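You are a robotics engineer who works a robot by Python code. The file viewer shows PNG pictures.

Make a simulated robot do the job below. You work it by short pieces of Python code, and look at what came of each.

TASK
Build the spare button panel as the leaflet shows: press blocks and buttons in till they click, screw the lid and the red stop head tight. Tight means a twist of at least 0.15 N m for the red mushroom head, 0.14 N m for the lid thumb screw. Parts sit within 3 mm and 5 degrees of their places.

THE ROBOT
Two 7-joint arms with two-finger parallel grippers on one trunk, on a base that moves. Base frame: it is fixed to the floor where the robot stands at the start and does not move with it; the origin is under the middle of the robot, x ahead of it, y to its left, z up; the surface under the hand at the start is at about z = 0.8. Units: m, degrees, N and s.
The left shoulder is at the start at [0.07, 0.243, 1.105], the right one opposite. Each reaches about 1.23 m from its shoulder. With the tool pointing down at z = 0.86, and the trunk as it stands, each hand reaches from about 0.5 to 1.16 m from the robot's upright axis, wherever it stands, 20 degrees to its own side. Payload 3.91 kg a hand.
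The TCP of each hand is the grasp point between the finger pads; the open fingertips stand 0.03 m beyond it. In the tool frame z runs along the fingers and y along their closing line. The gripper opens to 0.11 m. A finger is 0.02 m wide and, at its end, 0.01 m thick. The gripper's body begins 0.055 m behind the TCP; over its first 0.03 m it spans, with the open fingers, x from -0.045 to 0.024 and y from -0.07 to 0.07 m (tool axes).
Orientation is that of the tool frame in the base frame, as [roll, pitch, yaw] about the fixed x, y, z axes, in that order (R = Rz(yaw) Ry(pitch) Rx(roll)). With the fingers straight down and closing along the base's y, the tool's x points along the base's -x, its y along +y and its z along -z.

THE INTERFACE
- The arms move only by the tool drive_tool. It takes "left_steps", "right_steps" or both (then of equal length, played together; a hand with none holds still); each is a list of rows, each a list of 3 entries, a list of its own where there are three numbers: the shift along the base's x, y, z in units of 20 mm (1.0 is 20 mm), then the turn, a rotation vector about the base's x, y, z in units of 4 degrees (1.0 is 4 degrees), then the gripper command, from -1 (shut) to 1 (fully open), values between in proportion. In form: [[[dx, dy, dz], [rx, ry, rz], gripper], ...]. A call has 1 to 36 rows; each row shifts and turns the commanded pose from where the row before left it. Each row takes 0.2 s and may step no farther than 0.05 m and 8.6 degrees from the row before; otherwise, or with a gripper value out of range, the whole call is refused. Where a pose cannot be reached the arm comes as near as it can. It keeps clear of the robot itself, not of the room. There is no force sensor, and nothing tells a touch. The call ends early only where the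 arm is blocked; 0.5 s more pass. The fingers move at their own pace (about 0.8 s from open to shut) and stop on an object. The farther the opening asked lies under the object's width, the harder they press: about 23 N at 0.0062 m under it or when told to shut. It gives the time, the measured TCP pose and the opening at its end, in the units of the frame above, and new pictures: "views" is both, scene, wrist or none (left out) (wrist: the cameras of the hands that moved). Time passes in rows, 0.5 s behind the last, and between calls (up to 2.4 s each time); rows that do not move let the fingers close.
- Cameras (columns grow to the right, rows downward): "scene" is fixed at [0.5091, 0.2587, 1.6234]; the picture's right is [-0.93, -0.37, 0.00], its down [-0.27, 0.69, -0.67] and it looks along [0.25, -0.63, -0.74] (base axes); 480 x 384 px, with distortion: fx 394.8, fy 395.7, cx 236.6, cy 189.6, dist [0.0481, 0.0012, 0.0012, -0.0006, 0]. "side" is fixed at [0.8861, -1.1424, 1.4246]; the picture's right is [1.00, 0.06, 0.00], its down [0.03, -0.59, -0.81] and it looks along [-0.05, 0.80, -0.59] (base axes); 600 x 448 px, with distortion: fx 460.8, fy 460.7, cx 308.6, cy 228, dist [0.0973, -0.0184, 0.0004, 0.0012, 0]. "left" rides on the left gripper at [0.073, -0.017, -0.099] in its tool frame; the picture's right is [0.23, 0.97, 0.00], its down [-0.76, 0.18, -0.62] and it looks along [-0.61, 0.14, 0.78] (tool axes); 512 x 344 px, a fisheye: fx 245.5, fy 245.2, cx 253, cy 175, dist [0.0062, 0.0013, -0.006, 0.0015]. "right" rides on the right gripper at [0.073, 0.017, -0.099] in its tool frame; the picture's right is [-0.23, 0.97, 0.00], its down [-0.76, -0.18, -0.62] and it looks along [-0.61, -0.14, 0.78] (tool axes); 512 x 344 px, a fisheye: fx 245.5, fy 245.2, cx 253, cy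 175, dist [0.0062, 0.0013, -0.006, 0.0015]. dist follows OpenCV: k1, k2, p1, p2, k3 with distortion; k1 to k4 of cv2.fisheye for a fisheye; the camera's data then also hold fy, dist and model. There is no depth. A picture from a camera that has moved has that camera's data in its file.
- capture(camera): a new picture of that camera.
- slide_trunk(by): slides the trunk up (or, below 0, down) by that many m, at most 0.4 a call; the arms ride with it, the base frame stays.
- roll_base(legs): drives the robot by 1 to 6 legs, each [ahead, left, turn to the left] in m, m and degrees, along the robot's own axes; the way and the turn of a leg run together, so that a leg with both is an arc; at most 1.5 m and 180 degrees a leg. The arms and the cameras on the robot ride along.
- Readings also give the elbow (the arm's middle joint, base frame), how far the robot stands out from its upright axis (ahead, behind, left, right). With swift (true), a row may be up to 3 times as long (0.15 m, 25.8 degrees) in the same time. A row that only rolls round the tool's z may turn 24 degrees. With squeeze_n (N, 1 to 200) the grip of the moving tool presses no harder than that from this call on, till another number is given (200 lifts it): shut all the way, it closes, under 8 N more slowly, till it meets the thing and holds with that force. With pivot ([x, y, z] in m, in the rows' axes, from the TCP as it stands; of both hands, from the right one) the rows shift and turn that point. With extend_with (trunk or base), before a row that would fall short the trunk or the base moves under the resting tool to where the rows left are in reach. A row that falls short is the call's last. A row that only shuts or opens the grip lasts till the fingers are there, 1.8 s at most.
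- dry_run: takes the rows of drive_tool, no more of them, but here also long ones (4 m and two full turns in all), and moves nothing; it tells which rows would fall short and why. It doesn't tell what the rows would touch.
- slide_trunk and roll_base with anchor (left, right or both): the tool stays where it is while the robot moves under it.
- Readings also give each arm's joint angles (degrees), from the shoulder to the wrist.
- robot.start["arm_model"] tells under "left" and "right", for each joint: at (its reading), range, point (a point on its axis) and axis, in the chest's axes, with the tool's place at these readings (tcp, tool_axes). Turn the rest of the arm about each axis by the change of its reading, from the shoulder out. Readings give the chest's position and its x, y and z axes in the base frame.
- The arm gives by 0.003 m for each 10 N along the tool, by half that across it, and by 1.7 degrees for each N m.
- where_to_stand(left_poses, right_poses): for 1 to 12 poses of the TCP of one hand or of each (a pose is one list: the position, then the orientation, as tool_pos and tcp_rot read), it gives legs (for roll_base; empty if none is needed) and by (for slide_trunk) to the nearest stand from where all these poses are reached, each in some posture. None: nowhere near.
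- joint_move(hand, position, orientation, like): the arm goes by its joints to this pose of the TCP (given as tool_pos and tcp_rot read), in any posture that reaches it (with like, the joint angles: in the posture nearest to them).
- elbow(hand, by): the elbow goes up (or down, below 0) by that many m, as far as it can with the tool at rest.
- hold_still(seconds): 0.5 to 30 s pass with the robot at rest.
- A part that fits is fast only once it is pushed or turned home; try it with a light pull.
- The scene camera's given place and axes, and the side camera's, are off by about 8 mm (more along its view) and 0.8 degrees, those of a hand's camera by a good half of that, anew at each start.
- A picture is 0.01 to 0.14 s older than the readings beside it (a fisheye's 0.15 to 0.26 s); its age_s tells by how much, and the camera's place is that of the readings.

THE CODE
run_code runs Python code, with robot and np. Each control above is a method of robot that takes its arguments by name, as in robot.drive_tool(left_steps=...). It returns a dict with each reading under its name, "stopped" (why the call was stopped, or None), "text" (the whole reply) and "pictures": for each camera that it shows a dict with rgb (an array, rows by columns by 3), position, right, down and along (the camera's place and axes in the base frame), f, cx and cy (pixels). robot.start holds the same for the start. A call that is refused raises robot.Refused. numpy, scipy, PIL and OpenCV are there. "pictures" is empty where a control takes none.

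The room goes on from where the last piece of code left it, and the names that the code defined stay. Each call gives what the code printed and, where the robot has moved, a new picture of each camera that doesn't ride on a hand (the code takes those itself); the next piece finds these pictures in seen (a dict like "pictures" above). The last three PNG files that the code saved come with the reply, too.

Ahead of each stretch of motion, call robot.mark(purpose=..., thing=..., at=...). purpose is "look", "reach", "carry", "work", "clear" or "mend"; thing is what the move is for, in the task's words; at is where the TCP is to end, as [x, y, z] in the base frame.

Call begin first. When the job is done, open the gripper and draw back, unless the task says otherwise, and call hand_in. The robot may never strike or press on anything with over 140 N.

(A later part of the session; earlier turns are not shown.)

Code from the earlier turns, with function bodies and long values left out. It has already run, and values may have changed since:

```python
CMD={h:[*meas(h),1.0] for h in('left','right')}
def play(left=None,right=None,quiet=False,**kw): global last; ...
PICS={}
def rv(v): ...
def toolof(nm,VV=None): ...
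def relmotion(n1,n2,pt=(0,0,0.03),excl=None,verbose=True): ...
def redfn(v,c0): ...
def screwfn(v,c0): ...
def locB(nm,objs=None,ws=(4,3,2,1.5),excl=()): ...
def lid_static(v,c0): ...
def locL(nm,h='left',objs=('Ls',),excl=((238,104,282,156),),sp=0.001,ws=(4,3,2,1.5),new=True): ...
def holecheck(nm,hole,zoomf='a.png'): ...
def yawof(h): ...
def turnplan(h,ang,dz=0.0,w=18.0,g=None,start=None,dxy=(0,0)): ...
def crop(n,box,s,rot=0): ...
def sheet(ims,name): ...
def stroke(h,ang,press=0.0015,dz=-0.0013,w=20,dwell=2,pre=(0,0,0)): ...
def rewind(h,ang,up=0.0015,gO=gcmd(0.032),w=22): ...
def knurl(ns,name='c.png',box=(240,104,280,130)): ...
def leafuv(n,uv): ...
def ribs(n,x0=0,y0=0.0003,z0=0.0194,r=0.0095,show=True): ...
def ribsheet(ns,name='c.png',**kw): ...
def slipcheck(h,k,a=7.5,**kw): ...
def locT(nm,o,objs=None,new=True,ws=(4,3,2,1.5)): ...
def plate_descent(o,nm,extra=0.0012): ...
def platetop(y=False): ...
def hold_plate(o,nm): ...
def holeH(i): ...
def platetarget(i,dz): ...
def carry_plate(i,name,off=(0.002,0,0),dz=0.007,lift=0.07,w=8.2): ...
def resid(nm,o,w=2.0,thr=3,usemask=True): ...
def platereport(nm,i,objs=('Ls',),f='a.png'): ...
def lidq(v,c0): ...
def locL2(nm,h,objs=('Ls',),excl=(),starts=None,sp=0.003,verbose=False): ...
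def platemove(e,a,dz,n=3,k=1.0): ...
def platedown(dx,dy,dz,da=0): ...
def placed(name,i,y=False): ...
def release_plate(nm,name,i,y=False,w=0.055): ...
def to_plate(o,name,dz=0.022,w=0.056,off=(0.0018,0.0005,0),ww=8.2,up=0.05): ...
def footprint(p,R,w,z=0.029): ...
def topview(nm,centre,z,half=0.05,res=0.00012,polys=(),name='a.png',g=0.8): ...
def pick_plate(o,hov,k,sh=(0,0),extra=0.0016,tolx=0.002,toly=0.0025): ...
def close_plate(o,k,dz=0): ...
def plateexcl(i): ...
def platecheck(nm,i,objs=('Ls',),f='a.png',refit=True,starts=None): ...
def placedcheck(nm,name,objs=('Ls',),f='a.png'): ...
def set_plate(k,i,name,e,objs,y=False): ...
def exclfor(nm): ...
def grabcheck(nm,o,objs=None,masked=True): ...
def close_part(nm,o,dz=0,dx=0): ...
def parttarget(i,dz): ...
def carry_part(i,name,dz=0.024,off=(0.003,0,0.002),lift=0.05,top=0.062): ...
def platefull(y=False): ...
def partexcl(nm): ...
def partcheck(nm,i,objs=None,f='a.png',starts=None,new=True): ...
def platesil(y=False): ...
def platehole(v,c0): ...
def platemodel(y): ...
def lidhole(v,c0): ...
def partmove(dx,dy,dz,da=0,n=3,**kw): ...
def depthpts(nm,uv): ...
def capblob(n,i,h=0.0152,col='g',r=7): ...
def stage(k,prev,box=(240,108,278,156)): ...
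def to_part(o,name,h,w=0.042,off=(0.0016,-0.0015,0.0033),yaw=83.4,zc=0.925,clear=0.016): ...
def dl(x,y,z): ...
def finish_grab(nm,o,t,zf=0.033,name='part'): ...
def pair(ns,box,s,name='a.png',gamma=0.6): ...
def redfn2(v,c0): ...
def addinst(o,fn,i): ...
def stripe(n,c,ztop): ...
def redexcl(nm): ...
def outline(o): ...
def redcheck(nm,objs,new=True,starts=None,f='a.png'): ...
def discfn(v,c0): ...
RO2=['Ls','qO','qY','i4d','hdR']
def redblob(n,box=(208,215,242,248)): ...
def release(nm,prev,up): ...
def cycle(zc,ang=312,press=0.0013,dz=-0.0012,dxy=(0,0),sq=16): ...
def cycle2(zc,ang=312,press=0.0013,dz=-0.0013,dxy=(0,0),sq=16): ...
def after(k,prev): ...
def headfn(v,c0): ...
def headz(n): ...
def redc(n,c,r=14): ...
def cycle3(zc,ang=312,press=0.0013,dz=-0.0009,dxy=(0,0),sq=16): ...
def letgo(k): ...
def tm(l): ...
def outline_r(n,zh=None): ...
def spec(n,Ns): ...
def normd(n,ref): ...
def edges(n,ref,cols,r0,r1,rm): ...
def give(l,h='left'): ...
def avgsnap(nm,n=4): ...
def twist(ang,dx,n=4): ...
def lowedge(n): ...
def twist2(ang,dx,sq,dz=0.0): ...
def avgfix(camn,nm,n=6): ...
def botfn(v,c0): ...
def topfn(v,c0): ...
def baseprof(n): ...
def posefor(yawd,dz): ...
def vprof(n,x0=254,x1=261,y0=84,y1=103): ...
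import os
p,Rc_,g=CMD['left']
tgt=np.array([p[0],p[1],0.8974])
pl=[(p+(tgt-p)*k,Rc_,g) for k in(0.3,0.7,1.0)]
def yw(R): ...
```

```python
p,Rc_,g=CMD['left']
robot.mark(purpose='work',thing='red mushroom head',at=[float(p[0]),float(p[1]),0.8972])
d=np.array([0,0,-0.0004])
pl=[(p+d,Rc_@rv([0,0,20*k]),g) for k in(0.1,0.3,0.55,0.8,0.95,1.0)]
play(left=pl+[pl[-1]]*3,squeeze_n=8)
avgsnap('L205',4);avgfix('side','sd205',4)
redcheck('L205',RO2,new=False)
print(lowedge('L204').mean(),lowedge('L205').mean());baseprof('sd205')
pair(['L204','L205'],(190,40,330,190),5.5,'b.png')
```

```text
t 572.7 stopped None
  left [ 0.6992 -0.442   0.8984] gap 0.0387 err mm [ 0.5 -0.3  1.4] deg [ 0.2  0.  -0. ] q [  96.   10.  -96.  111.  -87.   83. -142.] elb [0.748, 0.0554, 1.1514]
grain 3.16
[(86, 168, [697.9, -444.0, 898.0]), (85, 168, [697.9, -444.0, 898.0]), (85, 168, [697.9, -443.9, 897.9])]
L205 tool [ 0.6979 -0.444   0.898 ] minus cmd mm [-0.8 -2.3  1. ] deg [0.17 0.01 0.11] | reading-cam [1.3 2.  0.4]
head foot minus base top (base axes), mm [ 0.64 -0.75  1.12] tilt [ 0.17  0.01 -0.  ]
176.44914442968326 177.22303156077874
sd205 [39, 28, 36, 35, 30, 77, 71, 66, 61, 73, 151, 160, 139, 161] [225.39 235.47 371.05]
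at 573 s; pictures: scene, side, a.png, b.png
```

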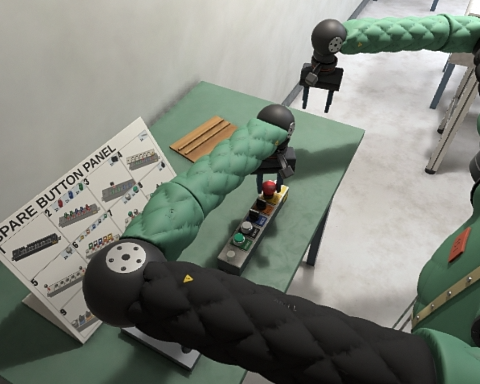

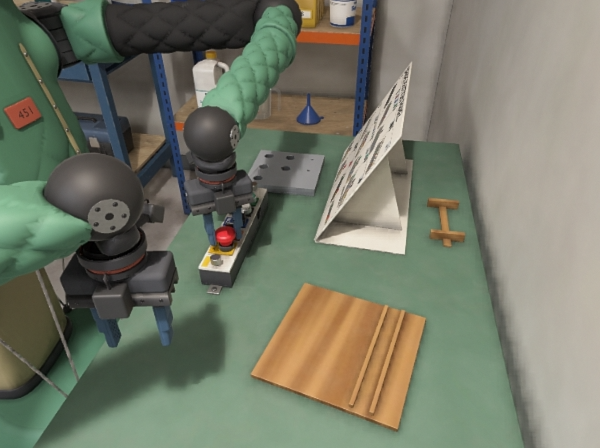

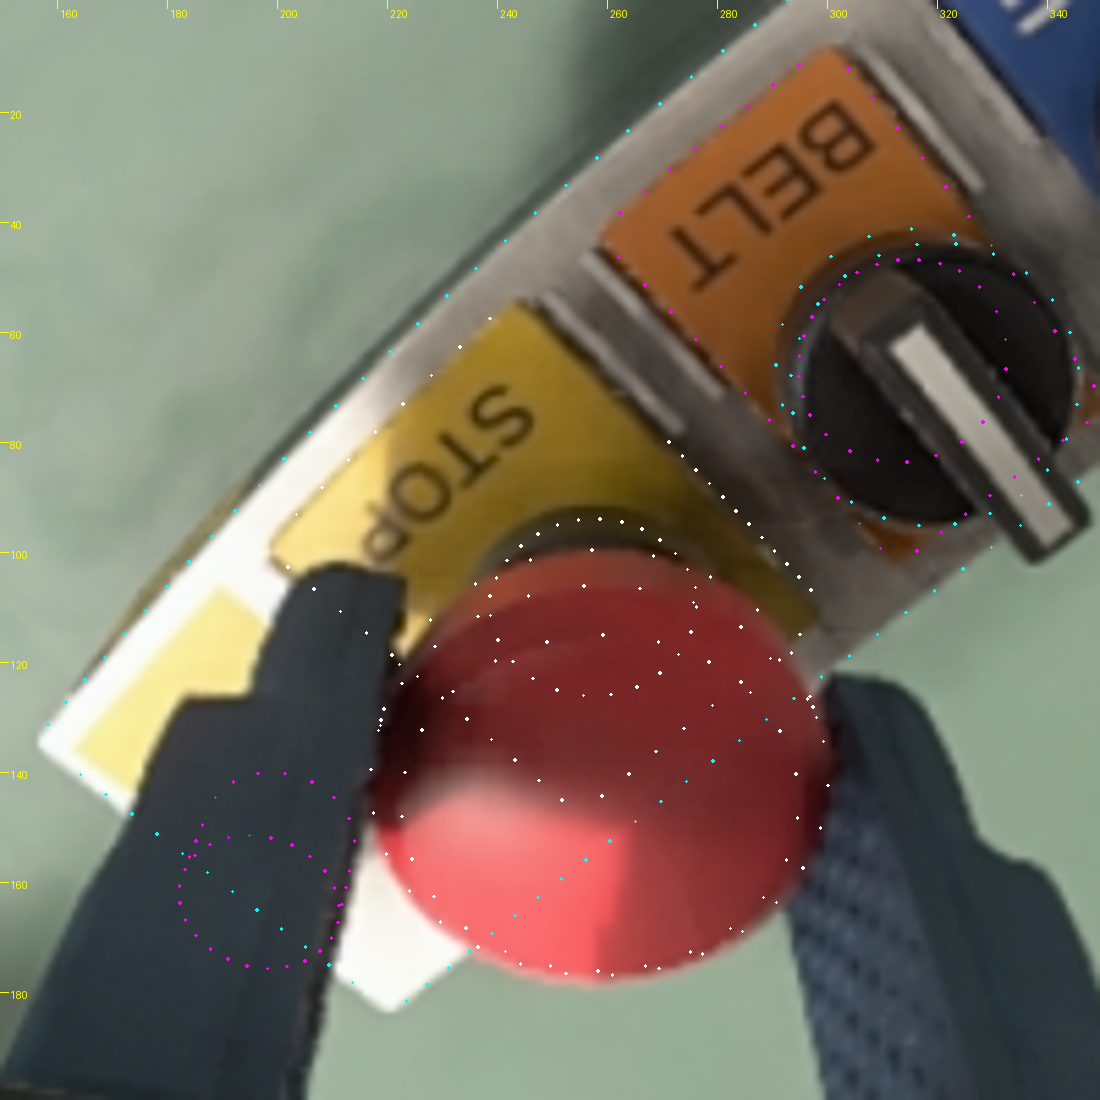

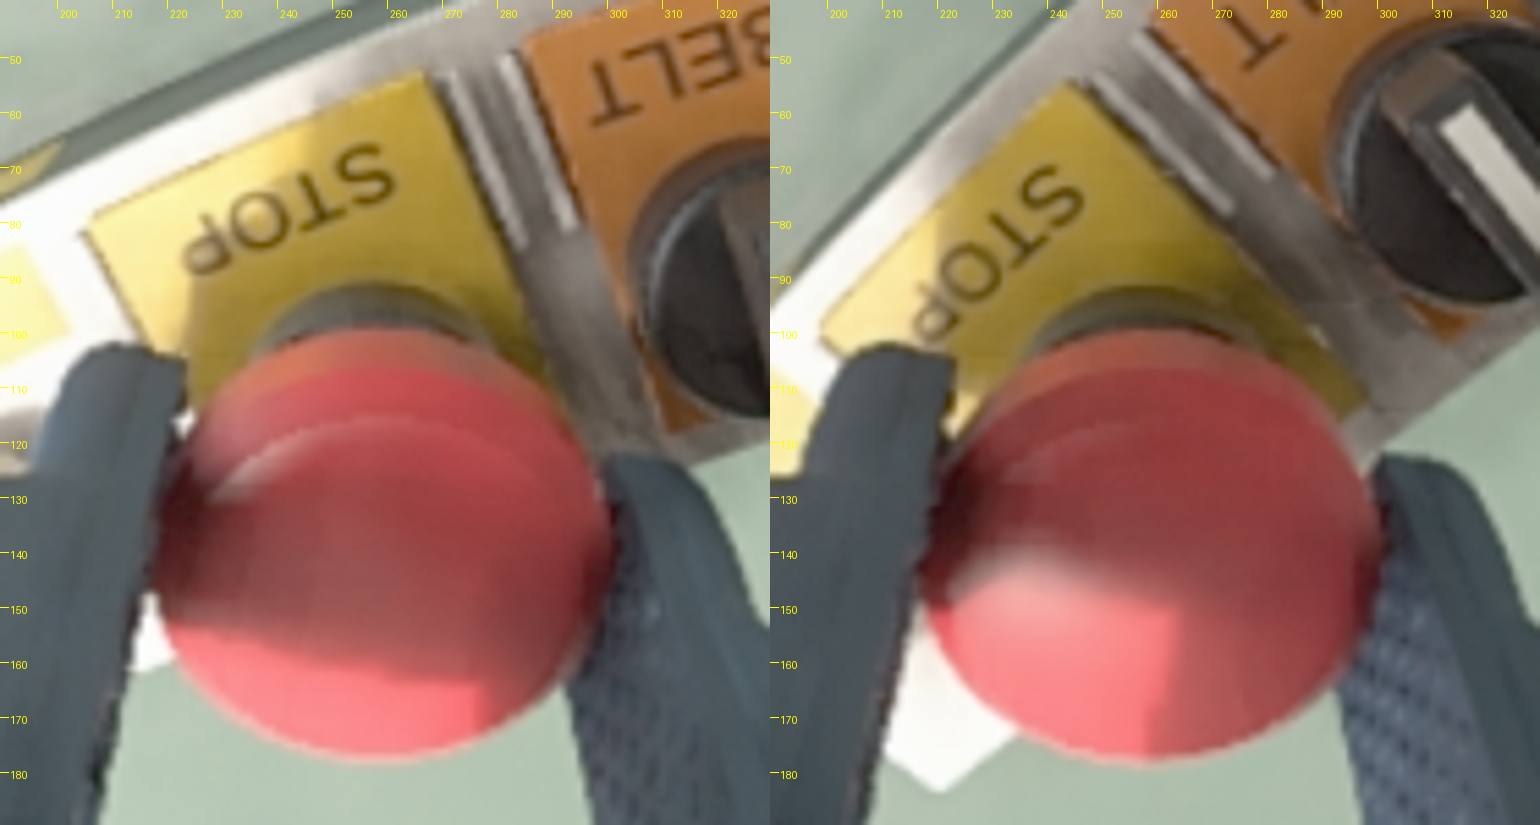

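```python
print(np.round(lowedge('L205')-lowedge('L204'),2))
from scipy.ndimage import map_coordinates
def outline(n,angs=np.arange(0,360,10),c=(259,139),r0=32,r1=48):
    a=PICS[n].get('f32',PICS[n]['rgb'].astype(float));lin=(a/255)**2.2
    red=(lin[...,0]-lin[...,1])/(lin[...,0]+lin[...,1]+0.01)
    out=[]
    for th in np.radians(angs):
        rr=np.arange(r0,r1,0.25);v=0
        for dth in(-0.04,-0.02,0,0.02,0.04):
            v=v+map_coordinates(red,[c[1]+rr*np.sin(th+dth),c[0]+rr*np.cos(th+dth)],order=1)
        gq=-np.gradient(v);k=np.argmax(gq);lo=max(0,k-8);w=np.maximum(gq[lo:k+9],0);out.append((w*rr[lo:k+9]).sum()/w.sum())
    return np.array(out)
o3,o4,o5=outline('L203'),outline('L204'),outline('L205')
for a,x,y,z in zip(np.arange(0,360,10),o3,o4,o5): print(a,round(x,2),round(y-x,2),round(z-y,2))
pair(['L204','L205'],(225,150,295,190),11,'a.png',gamma=0.8)
pair(['L204','L205'],(225,82,295,122),11,'b.png',gamma=0.5)
```

```text
[0.36 0.6  0.51 0.84 0.79 0.66 0.37 0.38 0.66 0.74 0.75 0.55 0.4  0.26
 0.36 0.44 0.56 0.6  0.67 0.68 0.74 0.74 0.73 0.76 0.78 0.89 1.05 1.28
 1.14 1.02 1.01 0.86 1.14 1.25 1.3  1.25 1.14 1.16]
0 41.83 0.3 0.26
10 41.86 0.3 0.21
20 41.93 -0.27 0.71
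30 42.13 -0.01 0.26
40 39.92 0.03 0.39
50 39.44 0.11 0.37
60 39.21 -0.04 0.27
70 39.1 0.1 -0.12
80 38.96 0.01 -0.02
90 38.86 -0.0 0.53
100 39.07 0.13 0.63
110 39.62 0.01 0.72
120 40.18 0.21 0.67
130 41.3 0.05 -0.32
140 42.16 0.02 -0.11
150 42.53 0.2 -0.16
160 42.32 0.01 0.82
170 42.05 0.09 1.1
180 41.4 0.14 0.01
190 41.56 1.33 -9.18
200 41.57 1.24 -0.29
210 40.85 -0.12 -2.44
220 41.34 0.12 -0.88
230 41.51 0.03 -1.11
240 41.1 -0.0 -0.39
250 41.3 -0.06 -0.59
260 40.71 -0.01 -0.35
270 40.48 -0.0 -0.17
280 40.45 -0.04 -0.14
290 40.99 -0.0 -0.74
300 40.97 0.12 -0.44
310 41.83 -0.15 -0.58
320 41.41 0.02 -0.43
330 41.13 0.03 -1.79
340 41.89 -0.37 -1.53
350 41.98 -0.06 -0.03
at 573 s; pictures: a.png, b.png
```

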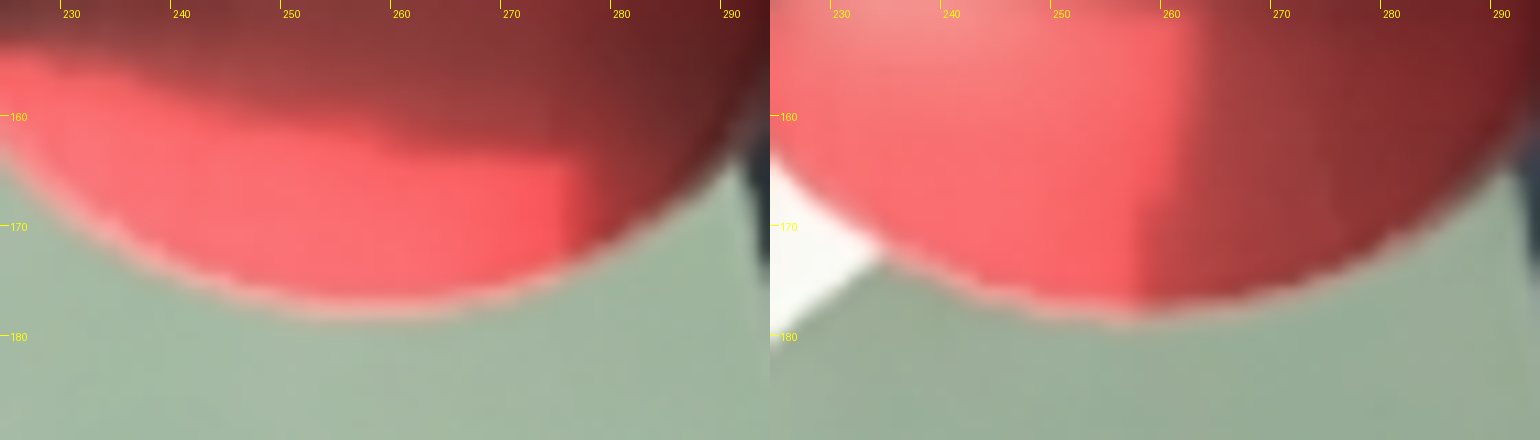

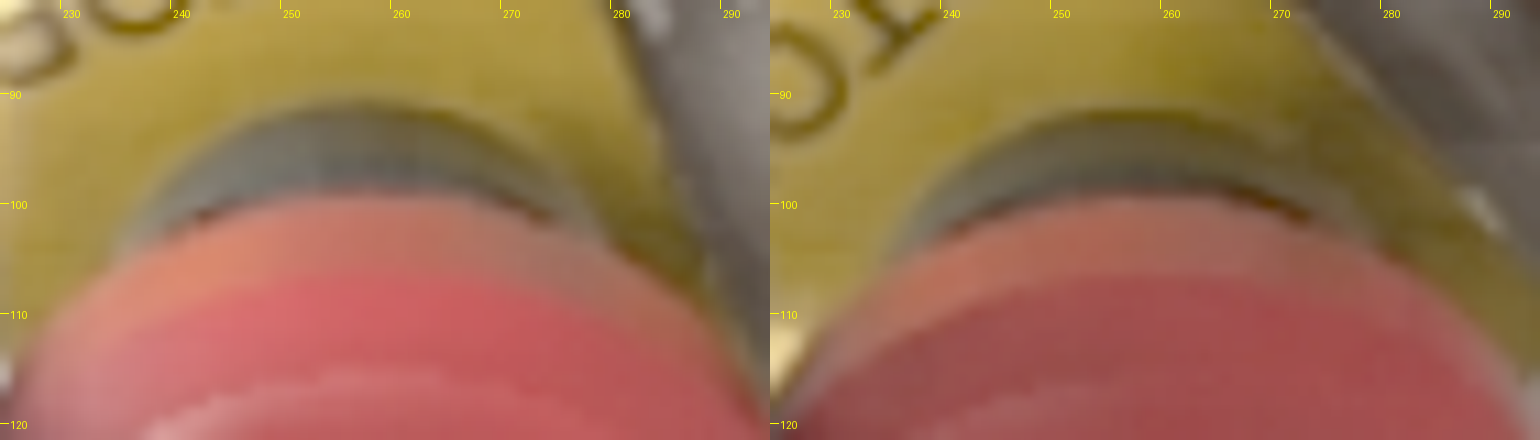

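```python
p,Rc_,g=CMD['left']
robot.mark(purpose='work',thing='red mushroom head',at=[float(p[0]),float(p[1]),0.8965])
d=np.array([0,0,-0.0006])
pl=[(p+d*min(1,2*k+0.3),Rc_@rv([0,0,20*k]),g) for k in(0.1,0.3,0.55,0.8,0.95,1.0)]
play(left=pl+[pl[-1]]*3,squeeze_n=8)
avgsnap('L206',4);avgfix('side','sd206',4)
redcheck('L206',RO2,new=False)
print(lowedge('L205').mean(),lowedge('L206').mean());baseprof('sd206')
o6=outline('L206');print(np.round(o6-o5,2))
pair(['L205','L206'],(190,40,330,190),5.5,'b.png')
```

```text
t 574.6 stopped None
  left [ 0.6979 -0.4435  0.8979] gap 0.0387 err mm [-0.8 -1.8  1.5] deg [ 0.3 -0.1 -0. ] q [  95.   10.  -96.  111.  -88.   84. -162.] elb [0.7496, 0.0562, 1.1479]
grain 3.29
[(58, 157, [697.7, -444.0, 897.4]), (58, 157, [697.7, -444.0, 897.4]), (56, 158, [697.7, -443.8, 897.4])]
L206 tool [ 0.6977 -0.444   0.8974] minus cmd mm [-1.  -2.3  1. ] deg [ 0.34 -0.01 -0.08] | reading-cam [0.2 0.5 0.5]
head foot minus base top (base axes), mm [ 0.07 -0.8   0.56] tilt [ 0.34 -0.01  0.  ]
177.22303156077874 177.77799006736774
sd206 [40, 31, 39, 38, 31, 76, 74, 66, 61, 75, 154, 162, 139, 158] [224.31 235.3  376.05]
[ 0.22  0.13  0.23  0.34  0.84  0.74  0.46  0.53  0.96  0.4  -0.25 -0.38
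 -0.43  2.51  2.58  2.15  1.99  0.21  0.17  7.74 -0.77 -0.53 -0.39 -0.71
 -0.17 -0.33 -0.37 -0.13 -0.13  0.1  -0.25 -0.07 -0.84 -0.56 -0.27  0.49]
at 575 s; pictures: scene, side, a.png, b.png
```

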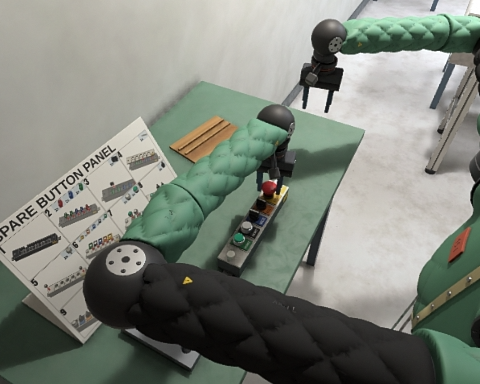

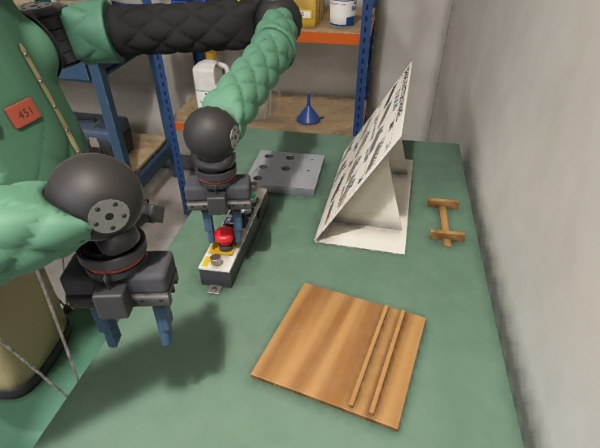

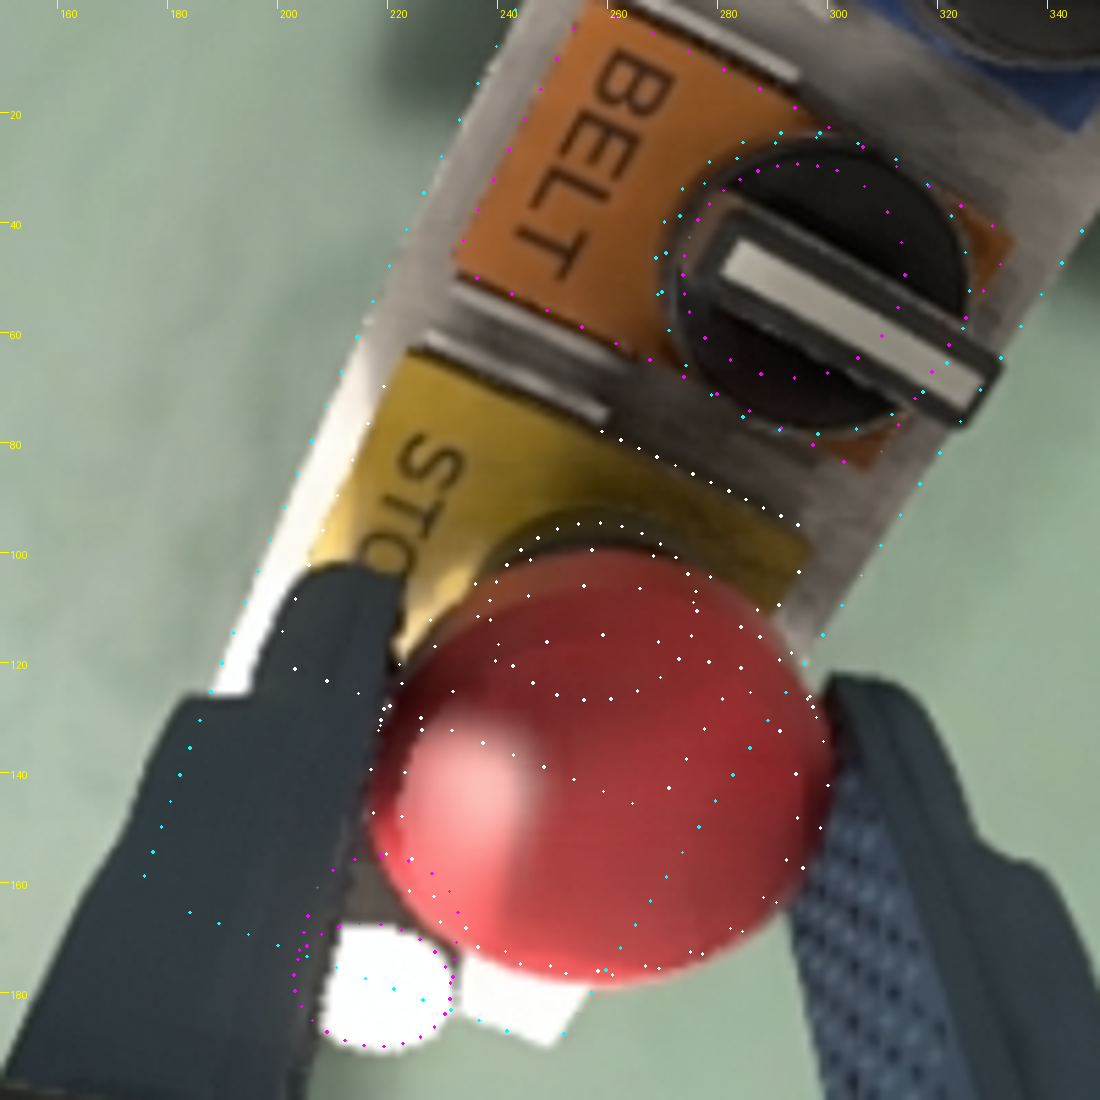

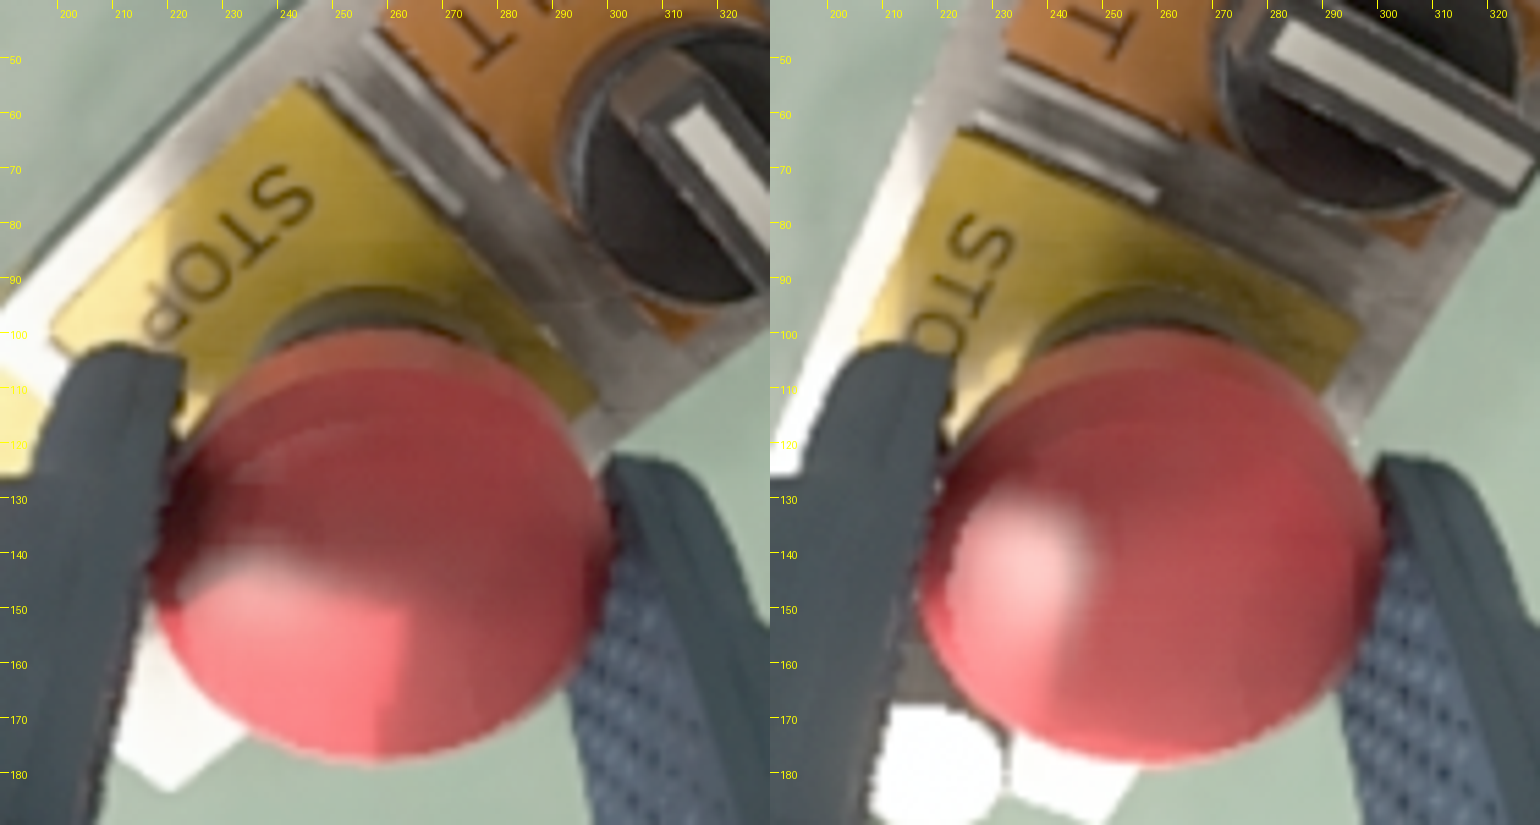

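```python
p,Rc_,g=CMD['left']
robot.mark(purpose='work',thing='stop base with red head',at=[float(p[0]),float(p[1]),0.8965])
play(left=[(p,Rc_,g)]*3,squeeze_n=2.5)
avgsnap('L207',4);avgfix('side','sd207',4)
redcheck('L207',RO2,new=False)
relmotion('L206','L207',excl=[(170,85,330,200)])
print(lowedge('L206').mean(),lowedge('L207').mean());baseprof('sd207')
o7=outline('L207');print(np.round(o7-o6,2))
pair(['L206','L207'],(190,40,330,190),5.5,'b.png');os.remove('a.png')
```

```text
t 575.3 stopped None
  left [ 0.6986 -0.4425  0.8959] gap 0.0391 err mm [-0.1 -0.8 -0.5] deg [-0.1 -0.2 -0.1] q [  95.   10.  -96.  111.  -88.   83. -162.] elb [0.7465, 0.0572, 1.1468]
grain 1.92
[(63, 153, [697.5, -443.3, 895.9]), (62, 157, [697.5, -443.6, 895.5]), (59, 157, [697.4, -443.8, 895.6])]
L207 tool [ 0.6975 -0.4433  0.8959] minus cmd mm [-1.2 -1.6 -0.5] deg [-0.03 -0.18 -0.07] | reading-cam [1.1 0.8 0. ]
head foot minus base top (base axes), mm [-0.03 -0.35 -0.98] tilt [-0.03 -0.18  0.  ]
rel L206 L207 mm [-0.13  0.4  -1.02] deg [-0.52 -0.15  0.01] n 85 med 0.256
177.77799006736774 180.01633697253587
sd207 [39, 30, 39, 36, 31, 80, 74, 68, 63, 75, 154, 162, 137, 160] [224.37 235.27 380.43]
[ 0.03  0.91  1.33  1.21  1.77  1.7   2.1   2.25  1.95  2.53  2.38  2.3
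  2.17  1.93  1.69  1.53  1.04  1.54  0.87  0.62 -2.56  1.58 -1.3  -1.07
 -1.5  -1.54 -1.54 -2.35 -2.   -1.73 -1.84 -1.41 -0.69 -1.1  -0.65 -0.77]
at 575 s; pictures: scene, side, b.png
```

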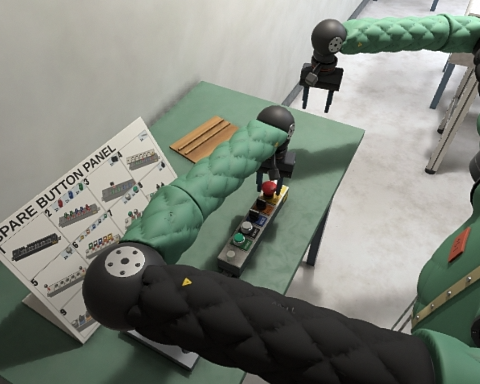

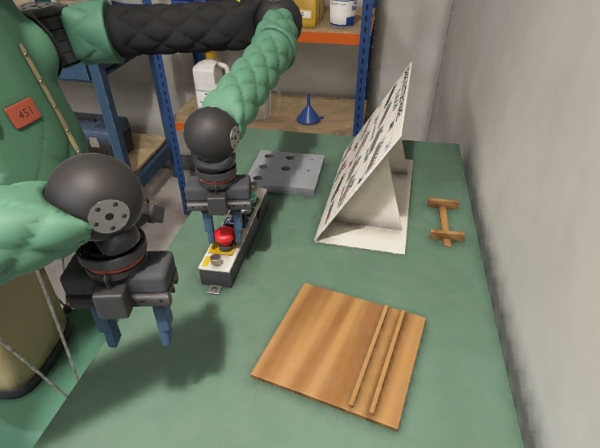

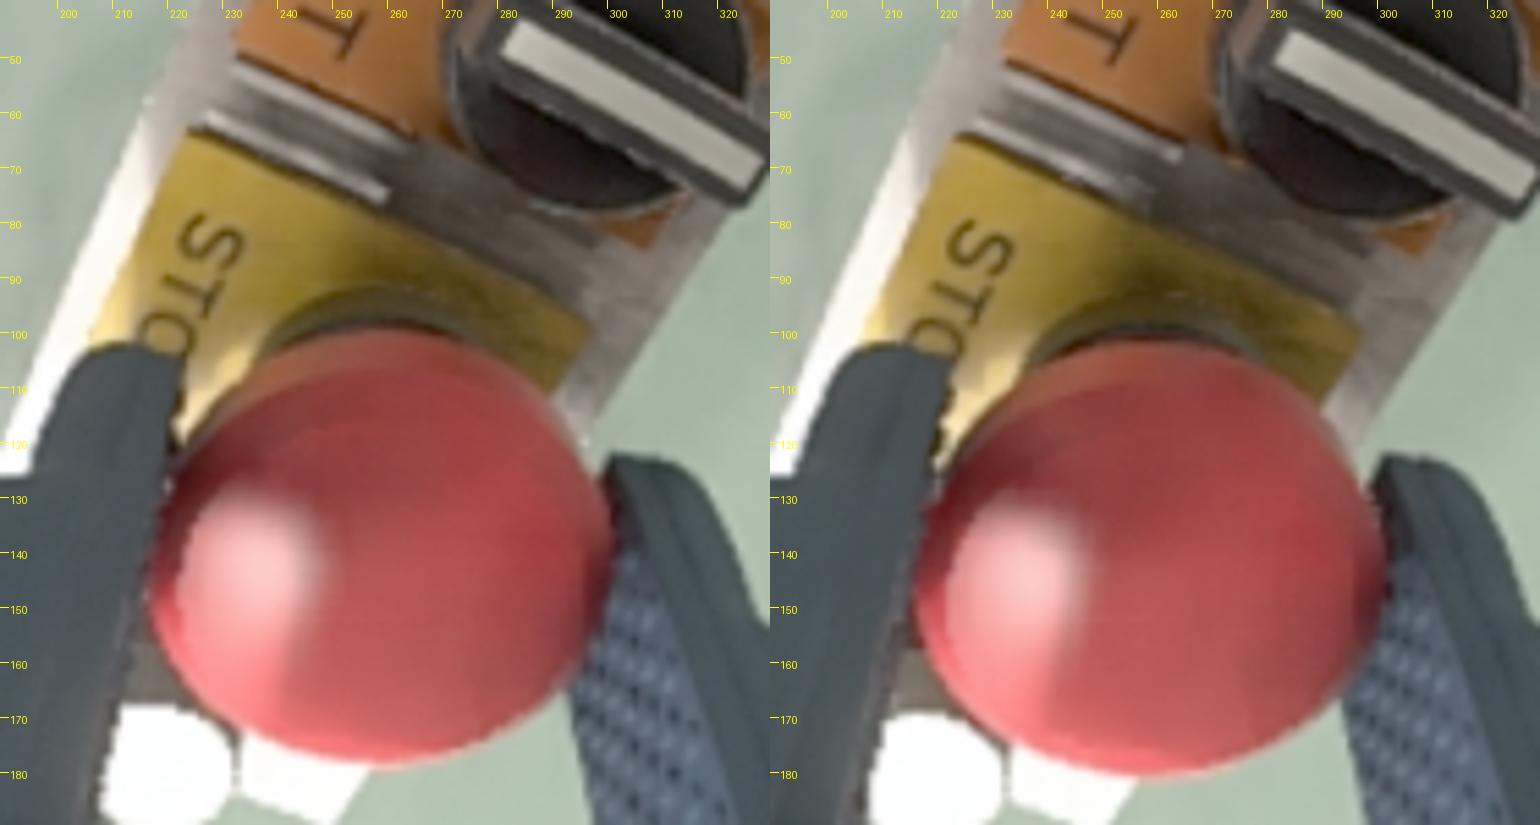

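```python
p,Rc_,g=CMD['left']
d=np.array([0,0.0002,0.0055])
robot.mark(purpose='work',thing='stop base with red head',at=[float(x) for x in p+d])
pl=[(p+d*k,Rc_,g) for k in(0.15,0.4,0.65,0.88,1.0)]
play(left=pl+[pl[-1]]*2,squeeze_n=2.5)
avgsnap('L208',4);avgfix('side','sd208',4)
redcheck('L208',RO2,new=False)
relmotion('L207','L208',excl=[(170,85,330,200)])
print(lowedge('L207').mean(),lowedge('L208').mean());baseprof('sd208')
pair(['L207','L208'],(190,40,330,190),5.5,'b.png');os.remove('a.png')
```

```text
t 576.8 stopped None
  left [ 0.6975 -0.4422  0.9005] gap 0.0388 err mm [-1.2 -0.7 -1.4] deg [-0.1 -0.2 -0.1] q [  95.   10.  -96.  111.  -88.   83. -162.] elb [0.7475, 0.0611, 1.1503]
grain 1.08
[(60, 151, [697.5, -443.4, 899.8]), (59, 151, [697.5, -443.4, 899.7]), (59, 153, [697.5, -443.4, 899.6])]
L208 tool [ 0.6975 -0.4434  0.8998] minus cmd mm [-1.2 -1.9 -2.1] deg [-0.09 -0.11 -0.1 ] | reading-cam [-0.   1.2  0.7]
head foot minus base top (base axes), mm [-0.04 -0.49  2.96] tilt [-0.09 -0.11 -0.  ]
rel L207 L208 mm [ 0.07 -0.08  3.47] deg [ 0.02  0.03 -0.01] n 75 med 0.21
180.01633697253587 180.50298407736614
sd208 [35, 39, 14, 46, 92, 68, 63, 61, 62, 120, 152, 153, 138, 163] [224.41 233.76 377.7 ]
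at 577 s; pictures: scene, side, b.png
```

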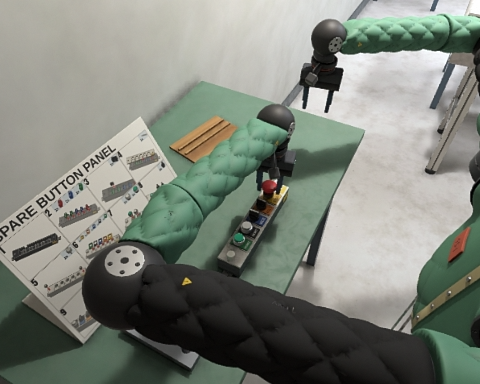

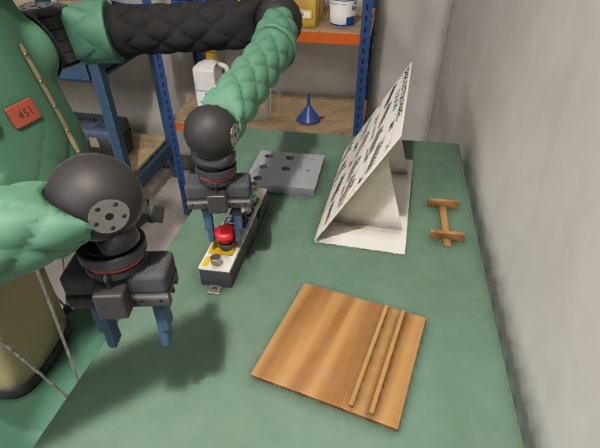

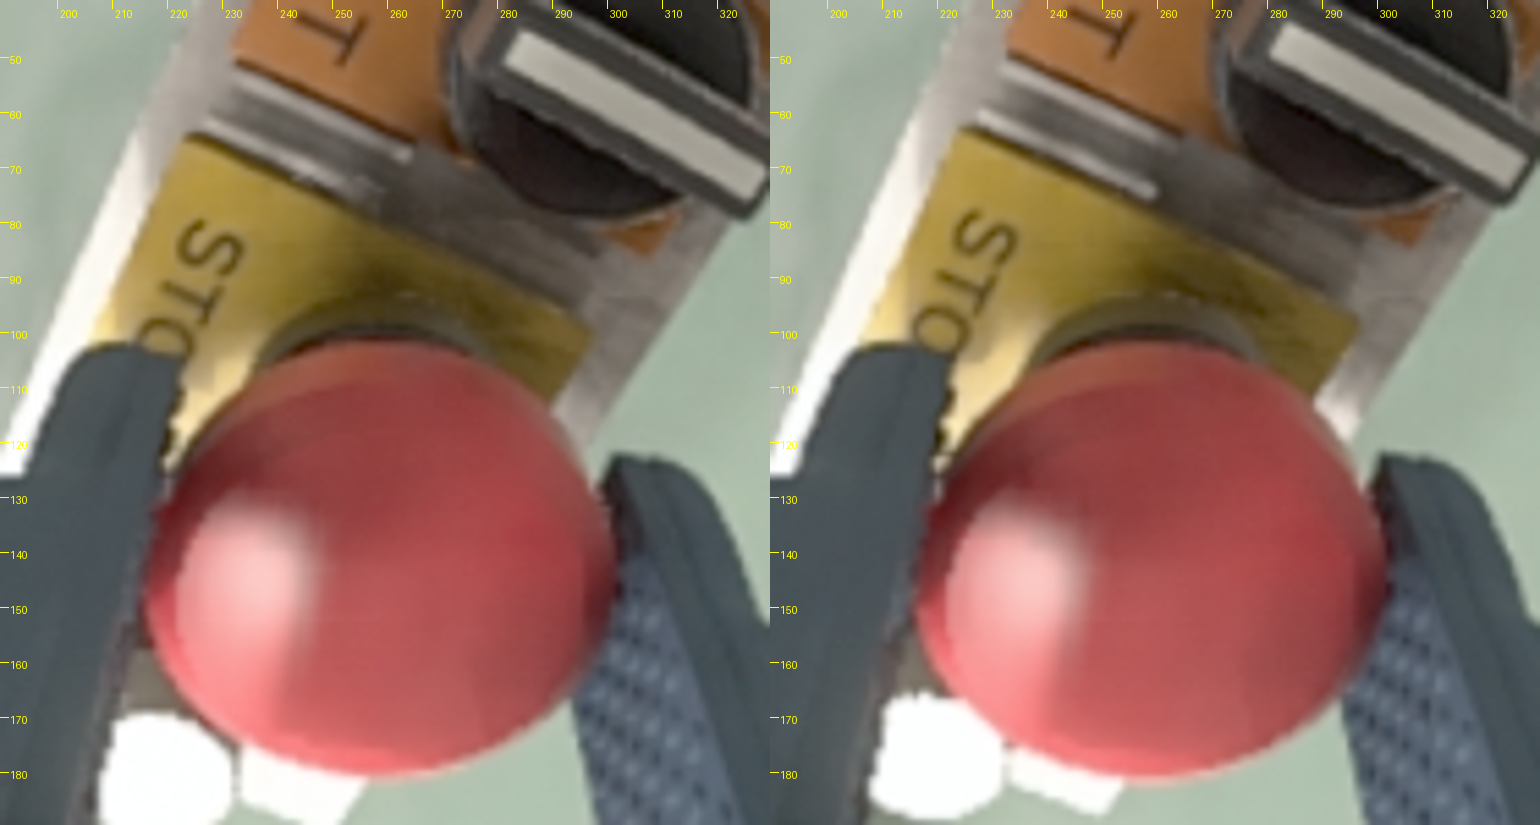

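```python
for n in PICS:
    if n[0] in 'R' and n[1].isdigit() and 'cmd' in PICS[n]:
        k=int(''.join(c for c in n[1:].split('_')[0] if c.isdigit()))
        if 3<=k<=58:
            P=PICS[n];print(n,'cmd',np.round(P['cmd'][0],4),'read-cmd',np.round((P['tp']-P['cmd'][0])*1e3,1),'gap %.4f'%P['gap'],'yaw %.0f'%yw(P['cmd'][1]))
print()
for n in PICS:
    if n[0] in 'L' and n[1].isdigit() and 'cmd' in PICS[n]:
        k=int(''.join(c for c in n[1:].split('_')[0] if c.isdigit()))
        if 124<=k<=171:
            P=PICS[n];print(n,'cmd',np.round(P['cmd'][0],4),'read-cmd',np.round((P['tp']-P['cmd'][0])*1e3,1),'gap %.4f'%P['gap'],'yaw %.0f'%yw(P['cmd'][1]))
```

```text
989  0.8428] read-cmd [0.5 0.7 0.9] gap 0.0128 yaw -6
R17c cmd [ 0.7057 -0.3989  0.8448] read-cmd [ 0.9 -0.2  2.2] gap 0.0128 yaw -6
R17d cmd [ 0.7057 -0.3989  0.8525] read-cmd [1.9 0.1 1.3] gap 0.0128 yaw -6
R18_0 cmd [ 0.7055 -0.399   0.8405] read-cmd [-0.3  0.3  1.7] gap 0.0128 yaw -6
R18_1 cmd [ 0.7055 -0.399   0.837 ] read-cmd [-0.3  0.3  5.2] gap 0.0128 yaw -6
R18_2 cmd [ 0.7055 -0.399   0.8335] read-cmd [-0.3  0.3  8.7] gap 0.0128 yaw -6
R18_3 cmd [ 0.7055 -0.399   0.83  ] read-cmd [-0.3  0.3 12.2] gap 0.0128 yaw -6
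R19_0 cmd [ 0.7055 -0.399   0.8415] read-cmd [0.2 0.2 0.7] gap 0.0128 yaw -6
R19_1 cmd [ 0.7055 -0.399   0.8435] read-cmd [ 0.2 -0.2 -0.9] gap 0.0128 yaw -6
R19_2 cmd [ 0.7055 -0.399   0.845 ] read-cmd [-0.3  0.4  0.6] gap 0.0128 yaw -6
R20 cmd [ 0.7055 -0.399   0.8478] read-cmd [ 0.6 -0.2  0.1] gap 0.0130 yaw -6
R21_0 cmd [ 0.7055 -0.399   0.8425] read-cmd [0.3 1.  4.7] gap 0.0130 yaw -6
R21_1 cmd [ 0.7055 -0.399   0.8375] read-cmd [0.3 1.1 9.6] gap 0.0130 yaw -6
R22 cmd [ 0.7055 -0.399   0.8482] read-cmd [ 0.3  1.  -1.1] gap 0.0130 yaw -6
R23 cmd [ 0.6994 -0.442   0.8475] read-cmd [-0.2  0.2  0. ] gap 0.0241 yaw -6
R24 cmd [ 0.7002 -0.4406  0.8475] read-cmd [-0.3 -1.6  1.3] gap 0.0132 yaw -6
R25 cmd [ 0.7002 -0.4406  0.838 ] read-cmd [-0.9 -0.   8.6] gap 0.0131 yaw -6
R26 cmd [ 0.7002 -0.4406  0.8482] read-cmd [-0.4 -1.4 -0.5] gap 0.0131 yaw -6
R27 cmd [ 0.7002 -0.4406  0.8575] read-cmd [ 1.5 -0.9  0. ] gap 0.0131 yaw -6
R28 cmd [ 0.6995 -0.4414  0.8365] read-cmd [ 1.4 -1.1  8.4] gap 0.0132 yaw -6
R29 cmd [ 0.6995 -0.4414  0.8462] read-cmd [ 1.3 -1.2 -1.3] gap 0.0131 yaw -6
R30 cmd [ 0.6995 -0.4414  0.8476] read-cmd [ 1.7 -1.1  0. ] gap 0.0131 yaw -6
R31 cmd [ 0.6995 -0.4414  0.8385] read-cmd [ 0.4 -1.   7.9] gap 0.0131 yaw -6
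R32 cmd [ 0.6995 -0.4414  0.846 ] read-cmd [ 0.4 -1.1  0.4] gap 0.0131 yaw -6
R33 cmd [ 1.0432 -0.5865  0.878 ] read-cmd [-1.2 -1.   1.9] gap 0.0300 yaw -126
R34 cmd [ 1.0426 -0.5863  0.8481] read-cmd [-1.5  0.8  0.4] gap 0.0300 yaw -125
R35 cmd [ 0.7086 -0.3561  0.8551] read-cmd [ 1.5 -0.4 -0.7] gap 0.0130 yaw -6
R36a cmd [ 0.7078 -0.3562  0.8394] read-cmd [ 1.9 -1.7  7.3] gap 0.0130 yaw -6
R36b cmd [ 0.7078 -0.3562  0.8469] read-cmd [ 1.9 -1.7 -0.2] gap 0.0130 yaw -6
R37 cmd [ 1.0196 -0.649   0.878 ] read-cmd [ 0.6  0.6 -1.6] gap 0.0278 yaw -103
R38 cmd [ 1.0183 -0.6501  0.8504] read-cmd [ 0.2 -0.8  0.8] gap 0.0278 yaw -102
R39 cmd [ 0.7136 -0.3145  0.8583] read-cmd [2.2 0.4 0.3] gap 0.0128 yaw -6
R40a cmd [ 0.7142 -0.315   0.8416] read-cmd [2.3 0.2 7.8] gap 0.0128 yaw -6
R40b cmd [ 0.7142 -0.315   0.8482] read-cmd [ 1.6 -0.7  0.8] gap 0.0128 yaw -6
R41 cmd [ 0.7142 -0.315   0.8575] read-cmd [ 1.6 -1.5  0.6] gap 0.0128 yaw -6
R42 cmd [ 0.7141 -0.3141  0.8548] read-cmd [ 1.2 -0.1  0.4] gap 0.0128 yaw -6
R43a cmd [ 0.7141 -0.3141  0.8405] read-cmd [ 1.9 -1.3  7.3] gap 0.0128 yaw -6
R43b cmd [ 0.7141 -0.3141  0.8479] read-cmd [ 1.9 -1.3 -0.2] gap 0.0128 yaw -6
R44 cmd [ 0.9799 -0.6558  0.878 ] read-cmd [0.8 1.2 0.7] gap 0.0300 yaw -106
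R45 cmd [ 0.9774 -0.6555  0.8485] read-cmd [ 1.3 -0.6  0.3] gap 0.0300 yaw -110
R46 cmd [ 0.7173 -0.2729  0.8563] read-cmd [ 1.5 -0.9  0.7] gap 0.0128 yaw -6
R47a cmd [ 0.7173 -0.2729  0.8394] read-cmd [2.4 0.6 6. ] gap 0.0128 yaw -6
R47b cmd [ 0.7173 -0.2729  0.8458] read-cmd [ 2.4  0.6 -0.4] gap 0.0128 yaw -6
R48 cmd [ 0.9823 -0.5596  0.876 ] read-cmd [ 1.1 -2.   1.4] gap 0.0302 yaw -96
R49 cmd [ 0.9811 -0.5581  0.8468] read-cmd [ 1.8 -0.5  0.2] gap 0.0302 yaw -96
R50 cmd [ 0.7367 -0.2958  0.8817] read-cmd [ 3.  -0.9  1.3] gap 0.0094 yaw -96
R51 cmd [ 0.7355 -0.2952  0.8817] read-cmd [ 2.8 -1.   0.7] gap 0.0094 yaw -96
R52 cmd [ 0.7345 -0.2944  0.881 ] read-cmd [ 2.2  0.  -0.5] gap 0.0094 yaw -96
R53 cmd [ 0.7345 -0.2944  0.875 ] read-cmd [ 1.8 -0.9  3.8] gap 0.0094 yaw -96
R54 cmd [ 0.7344 -0.2955  0.8772] read-cmd [1.8 0.6 1.1] gap 0.0094 yaw -96
R55 cmd [ 0.7341 -0.2953  0.8562] read-cmd [ 3.1 -1.2  5.7] gap 0.0094 yaw -96
R56 cmd [ 0.7341 -0.2953  0.8606] read-cmd [ 3.1 -1.2  1.4] gap 0.0094 yaw -96
R57 cmd [ 1.135  -0.4578  0.9028] read-cmd [ 2.  -2.5 -1.3] gap 0.0785 yaw -96
R58 cmd [ 1.1521 -0.2887  0.8879] read-cmd [ 1.2 -2.2  1.1] gap 0.0785 yaw -96

L124 cmd [ 0.7852 -0.0135  0.8888] read-cmd [0.9 0.7 4.5] gap 0.0437 yaw 84
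L125 cmd [ 0.7848 -0.0137  0.8508] read-cmd [ 0.8 -0.2  3.2] gap 0.0437 yaw 83
L126 cmd [ 0.7849 -0.0133  0.8522] read-cmd [ 0.6 -1.5  3.5] gap 0.0276 yaw 83
L127 cmd [ 0.7135 -0.2762  0.9027] read-cmd [ 0.1 -0.7  3.6] gap 0.0276 yaw 84
L128 cmd [ 0.7167 -0.274   0.8949] read-cmd [ 1.1 -0.3  1.8] gap 0.0276 yaw 83
L129 cmd [ 0.7167 -0.2739  0.8849] read-cmd [ 2.  -0.5  3.9] gap 0.0276 yaw 83
L130 cmd [ 0.7167 -0.2739  0.8794] read-cmd [-0.9  0.2  4.9] gap 0.0276 yaw 83
L131 cmd [ 0.7167 -0.2739  0.8724] read-cmd [ 1.4 -1.2 11.1] gap 0.0276 yaw 83
L132 cmd [ 0.7167 -0.2739  0.8812] read-cmd [ 1.5 -1.2  2.3] gap 0.0276 yaw 83
L133 cmd [ 0.7167 -0.2739  0.8812] read-cmd [ 0.  -0.6  3.1] gap 0.0414 yaw 83
L134 cmd [ 0.7186 -0.0667  0.8796] read-cmd [ 0.9 -0.7  3.5] gap 0.0414 yaw 83
L135 cmd [ 0.7194 -0.0666  0.8527] read-cmd [ 0.3 -0.5  4. ] gap 0.0414 yaw 83
L136 cmd [ 0.7194 -0.0666  0.8527] read-cmd [ 0.9 -1.   3. ] gap 0.0275 yaw 83
L137 cmd [ 0.7112 -0.315   0.8977] read-cmd [ 1.  -2.6  3.1] gap 0.0275 yaw 84
L138 cmd [ 0.7109 -0.3138  0.8932] read-cmd [ 1.2 -1.6  3.5] gap 0.0275 yaw 84
L139 cmd [ 0.7121 -0.3142  0.8842] read-cmd [ 0.5 -1.6  3.5] gap 0.0275 yaw 84
L140 cmd [ 0.7122 -0.314   0.8792] read-cmd [-0.3 -2.6  3.7] gap 0.0275 yaw 84
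L141 cmd [ 0.7122 -0.314   0.8722] read-cmd [ 0.4 -2.8 10.2] gap 0.0278 yaw 84
L142 cmd [ 0.7122 -0.314   0.881 ] read-cmd [ 0.4 -2.8  1.4] gap 0.0278 yaw 84
L143 cmd [ 0.7122 -0.314   0.881 ] read-cmd [-0.4 -0.8  3.1] gap 0.0427 yaw 84
L144 cmd [ 0.7795 -0.0724  0.8574] read-cmd [-1.7 -1.7  2.1] gap 0.0427 yaw 83
L145 cmd [ 0.7801 -0.071   0.8527] read-cmd [-1.5 -1.   2.5] gap 0.0277 yaw 83
L146 cmd [ 0.7076 -0.3548  0.8959] read-cmd [ 1.5 -0.2  3.1] gap 0.0277 yaw 85
L147 cmd [ 0.7064 -0.3553  0.8932] read-cmd [ 0.5 -0.   3.6] gap 0.0277 yaw 85
L148 cmd [ 0.7077 -0.3555  0.892 ] read-cmd [-0.7 -0.7  2.8] gap 0.0277 yaw 85
L149 cmd [ 0.7072 -0.3547  0.884 ] read-cmd [ 0.8 -1.1  1.2] gap 0.0277 yaw 85
L150 cmd [ 0.7071 -0.3549  0.8722] read-cmd [-0.4 -0.8 11.3] gap 0.0277 yaw 85
L151 cmd [ 0.7071 -0.3549  0.8822] read-cmd [-0.4 -0.8  1.3] gap 0.0277 yaw 85
L152 cmd [ 0.7071 -0.3549  0.8822] read-cmd [-0.1 -1.5  1.5] gap 0.0414 yaw 85
L153 cmd [ 0.7264 -0.0051  0.8576] read-cmd [ 0.4 -0.4  2.1] gap 0.0414 yaw 83
L154 cmd [ 0.7257 -0.0053  0.853 ] read-cmd [-1.1 -2.3  3.2] gap 0.0276 yaw 83
L155 cmd [ 0.7025 -0.3983  0.8949] read-cmd [-2.  -1.   2.2] gap 0.0274 yaw 84
L156 cmd [ 0.7039 -0.3988  0.8933] read-cmd [-0.7 -0.7  2.9] gap 0.0274 yaw 84
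L157 cmd [ 0.7036 -0.3987  0.8847] read-cmd [-0.3  0.4  3.2] gap 0.0274 yaw 84
L158 cmd [ 0.7033 -0.399   0.8728] read-cmd [-1.3 -0.3 11.7] gap 0.0278 yaw 84
L159 cmd [ 0.7033 -0.399   0.883 ] read-cmd [-1.3 -0.4  1.6] gap 0.0278 yaw 84
L160 cmd [ 0.7033 -0.399   0.883 ] read-cmd [ 0.1 -0.4  2.9] gap 0.0428 yaw 84
L161 cmd [ 0.7127 -0.1244  0.8578] read-cmd [1.8 0.5 2.9] gap 0.0428 yaw 83
L162 cmd [ 0.712  -0.1244  0.8524] read-cmd [ 0.1 -1.4  3.4] gap 0.0280 yaw 83
L163 cmd [ 0.6987 -0.441   0.8952] read-cmd [ 1.1 -0.6  1.8] gap 0.0276 yaw 84
L164 cmd [ 0.6979 -0.4408  0.8931] read-cmd [-1.  -0.1  2.4] gap 0.0276 yaw 84
L165 cmd [ 0.6986 -0.4409  0.8847] read-cmd [-0.4 -0.2  4.1] gap 0.0276 yaw 84
L166 cmd [ 0.6986 -0.4407  0.8728] read-cmd [-0.2 -0.9 10.2] gap 0.0278 yaw 84
L167 cmd [ 0.6986 -0.4407  0.8814] read-cmd [-0.3 -0.9  1.6] gap 0.0278 yaw 84
L168 cmd [ 0.6986 -0.4407  0.8814] read-cmd [-1.  -2.1  2.5] gap 0.0539 yaw 84
L169 cmd [ 0.8342 -0.1337  0.8727] read-cmd [0.5 0.8 3. ] gap 0.0556 yaw 130
L170 cmd [ 0.8335 -0.1346  0.8604] read-cmd [-1.   0.6  2.8] gap 0.0385 yaw 130
L171 cmd [ 0.6977 -0.4419  0.9258] read-cmd [-0.1 -1.4  2.6] gap 0.0385 yaw -128
at 577 s; pictures: none, as the robot has not moved
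```

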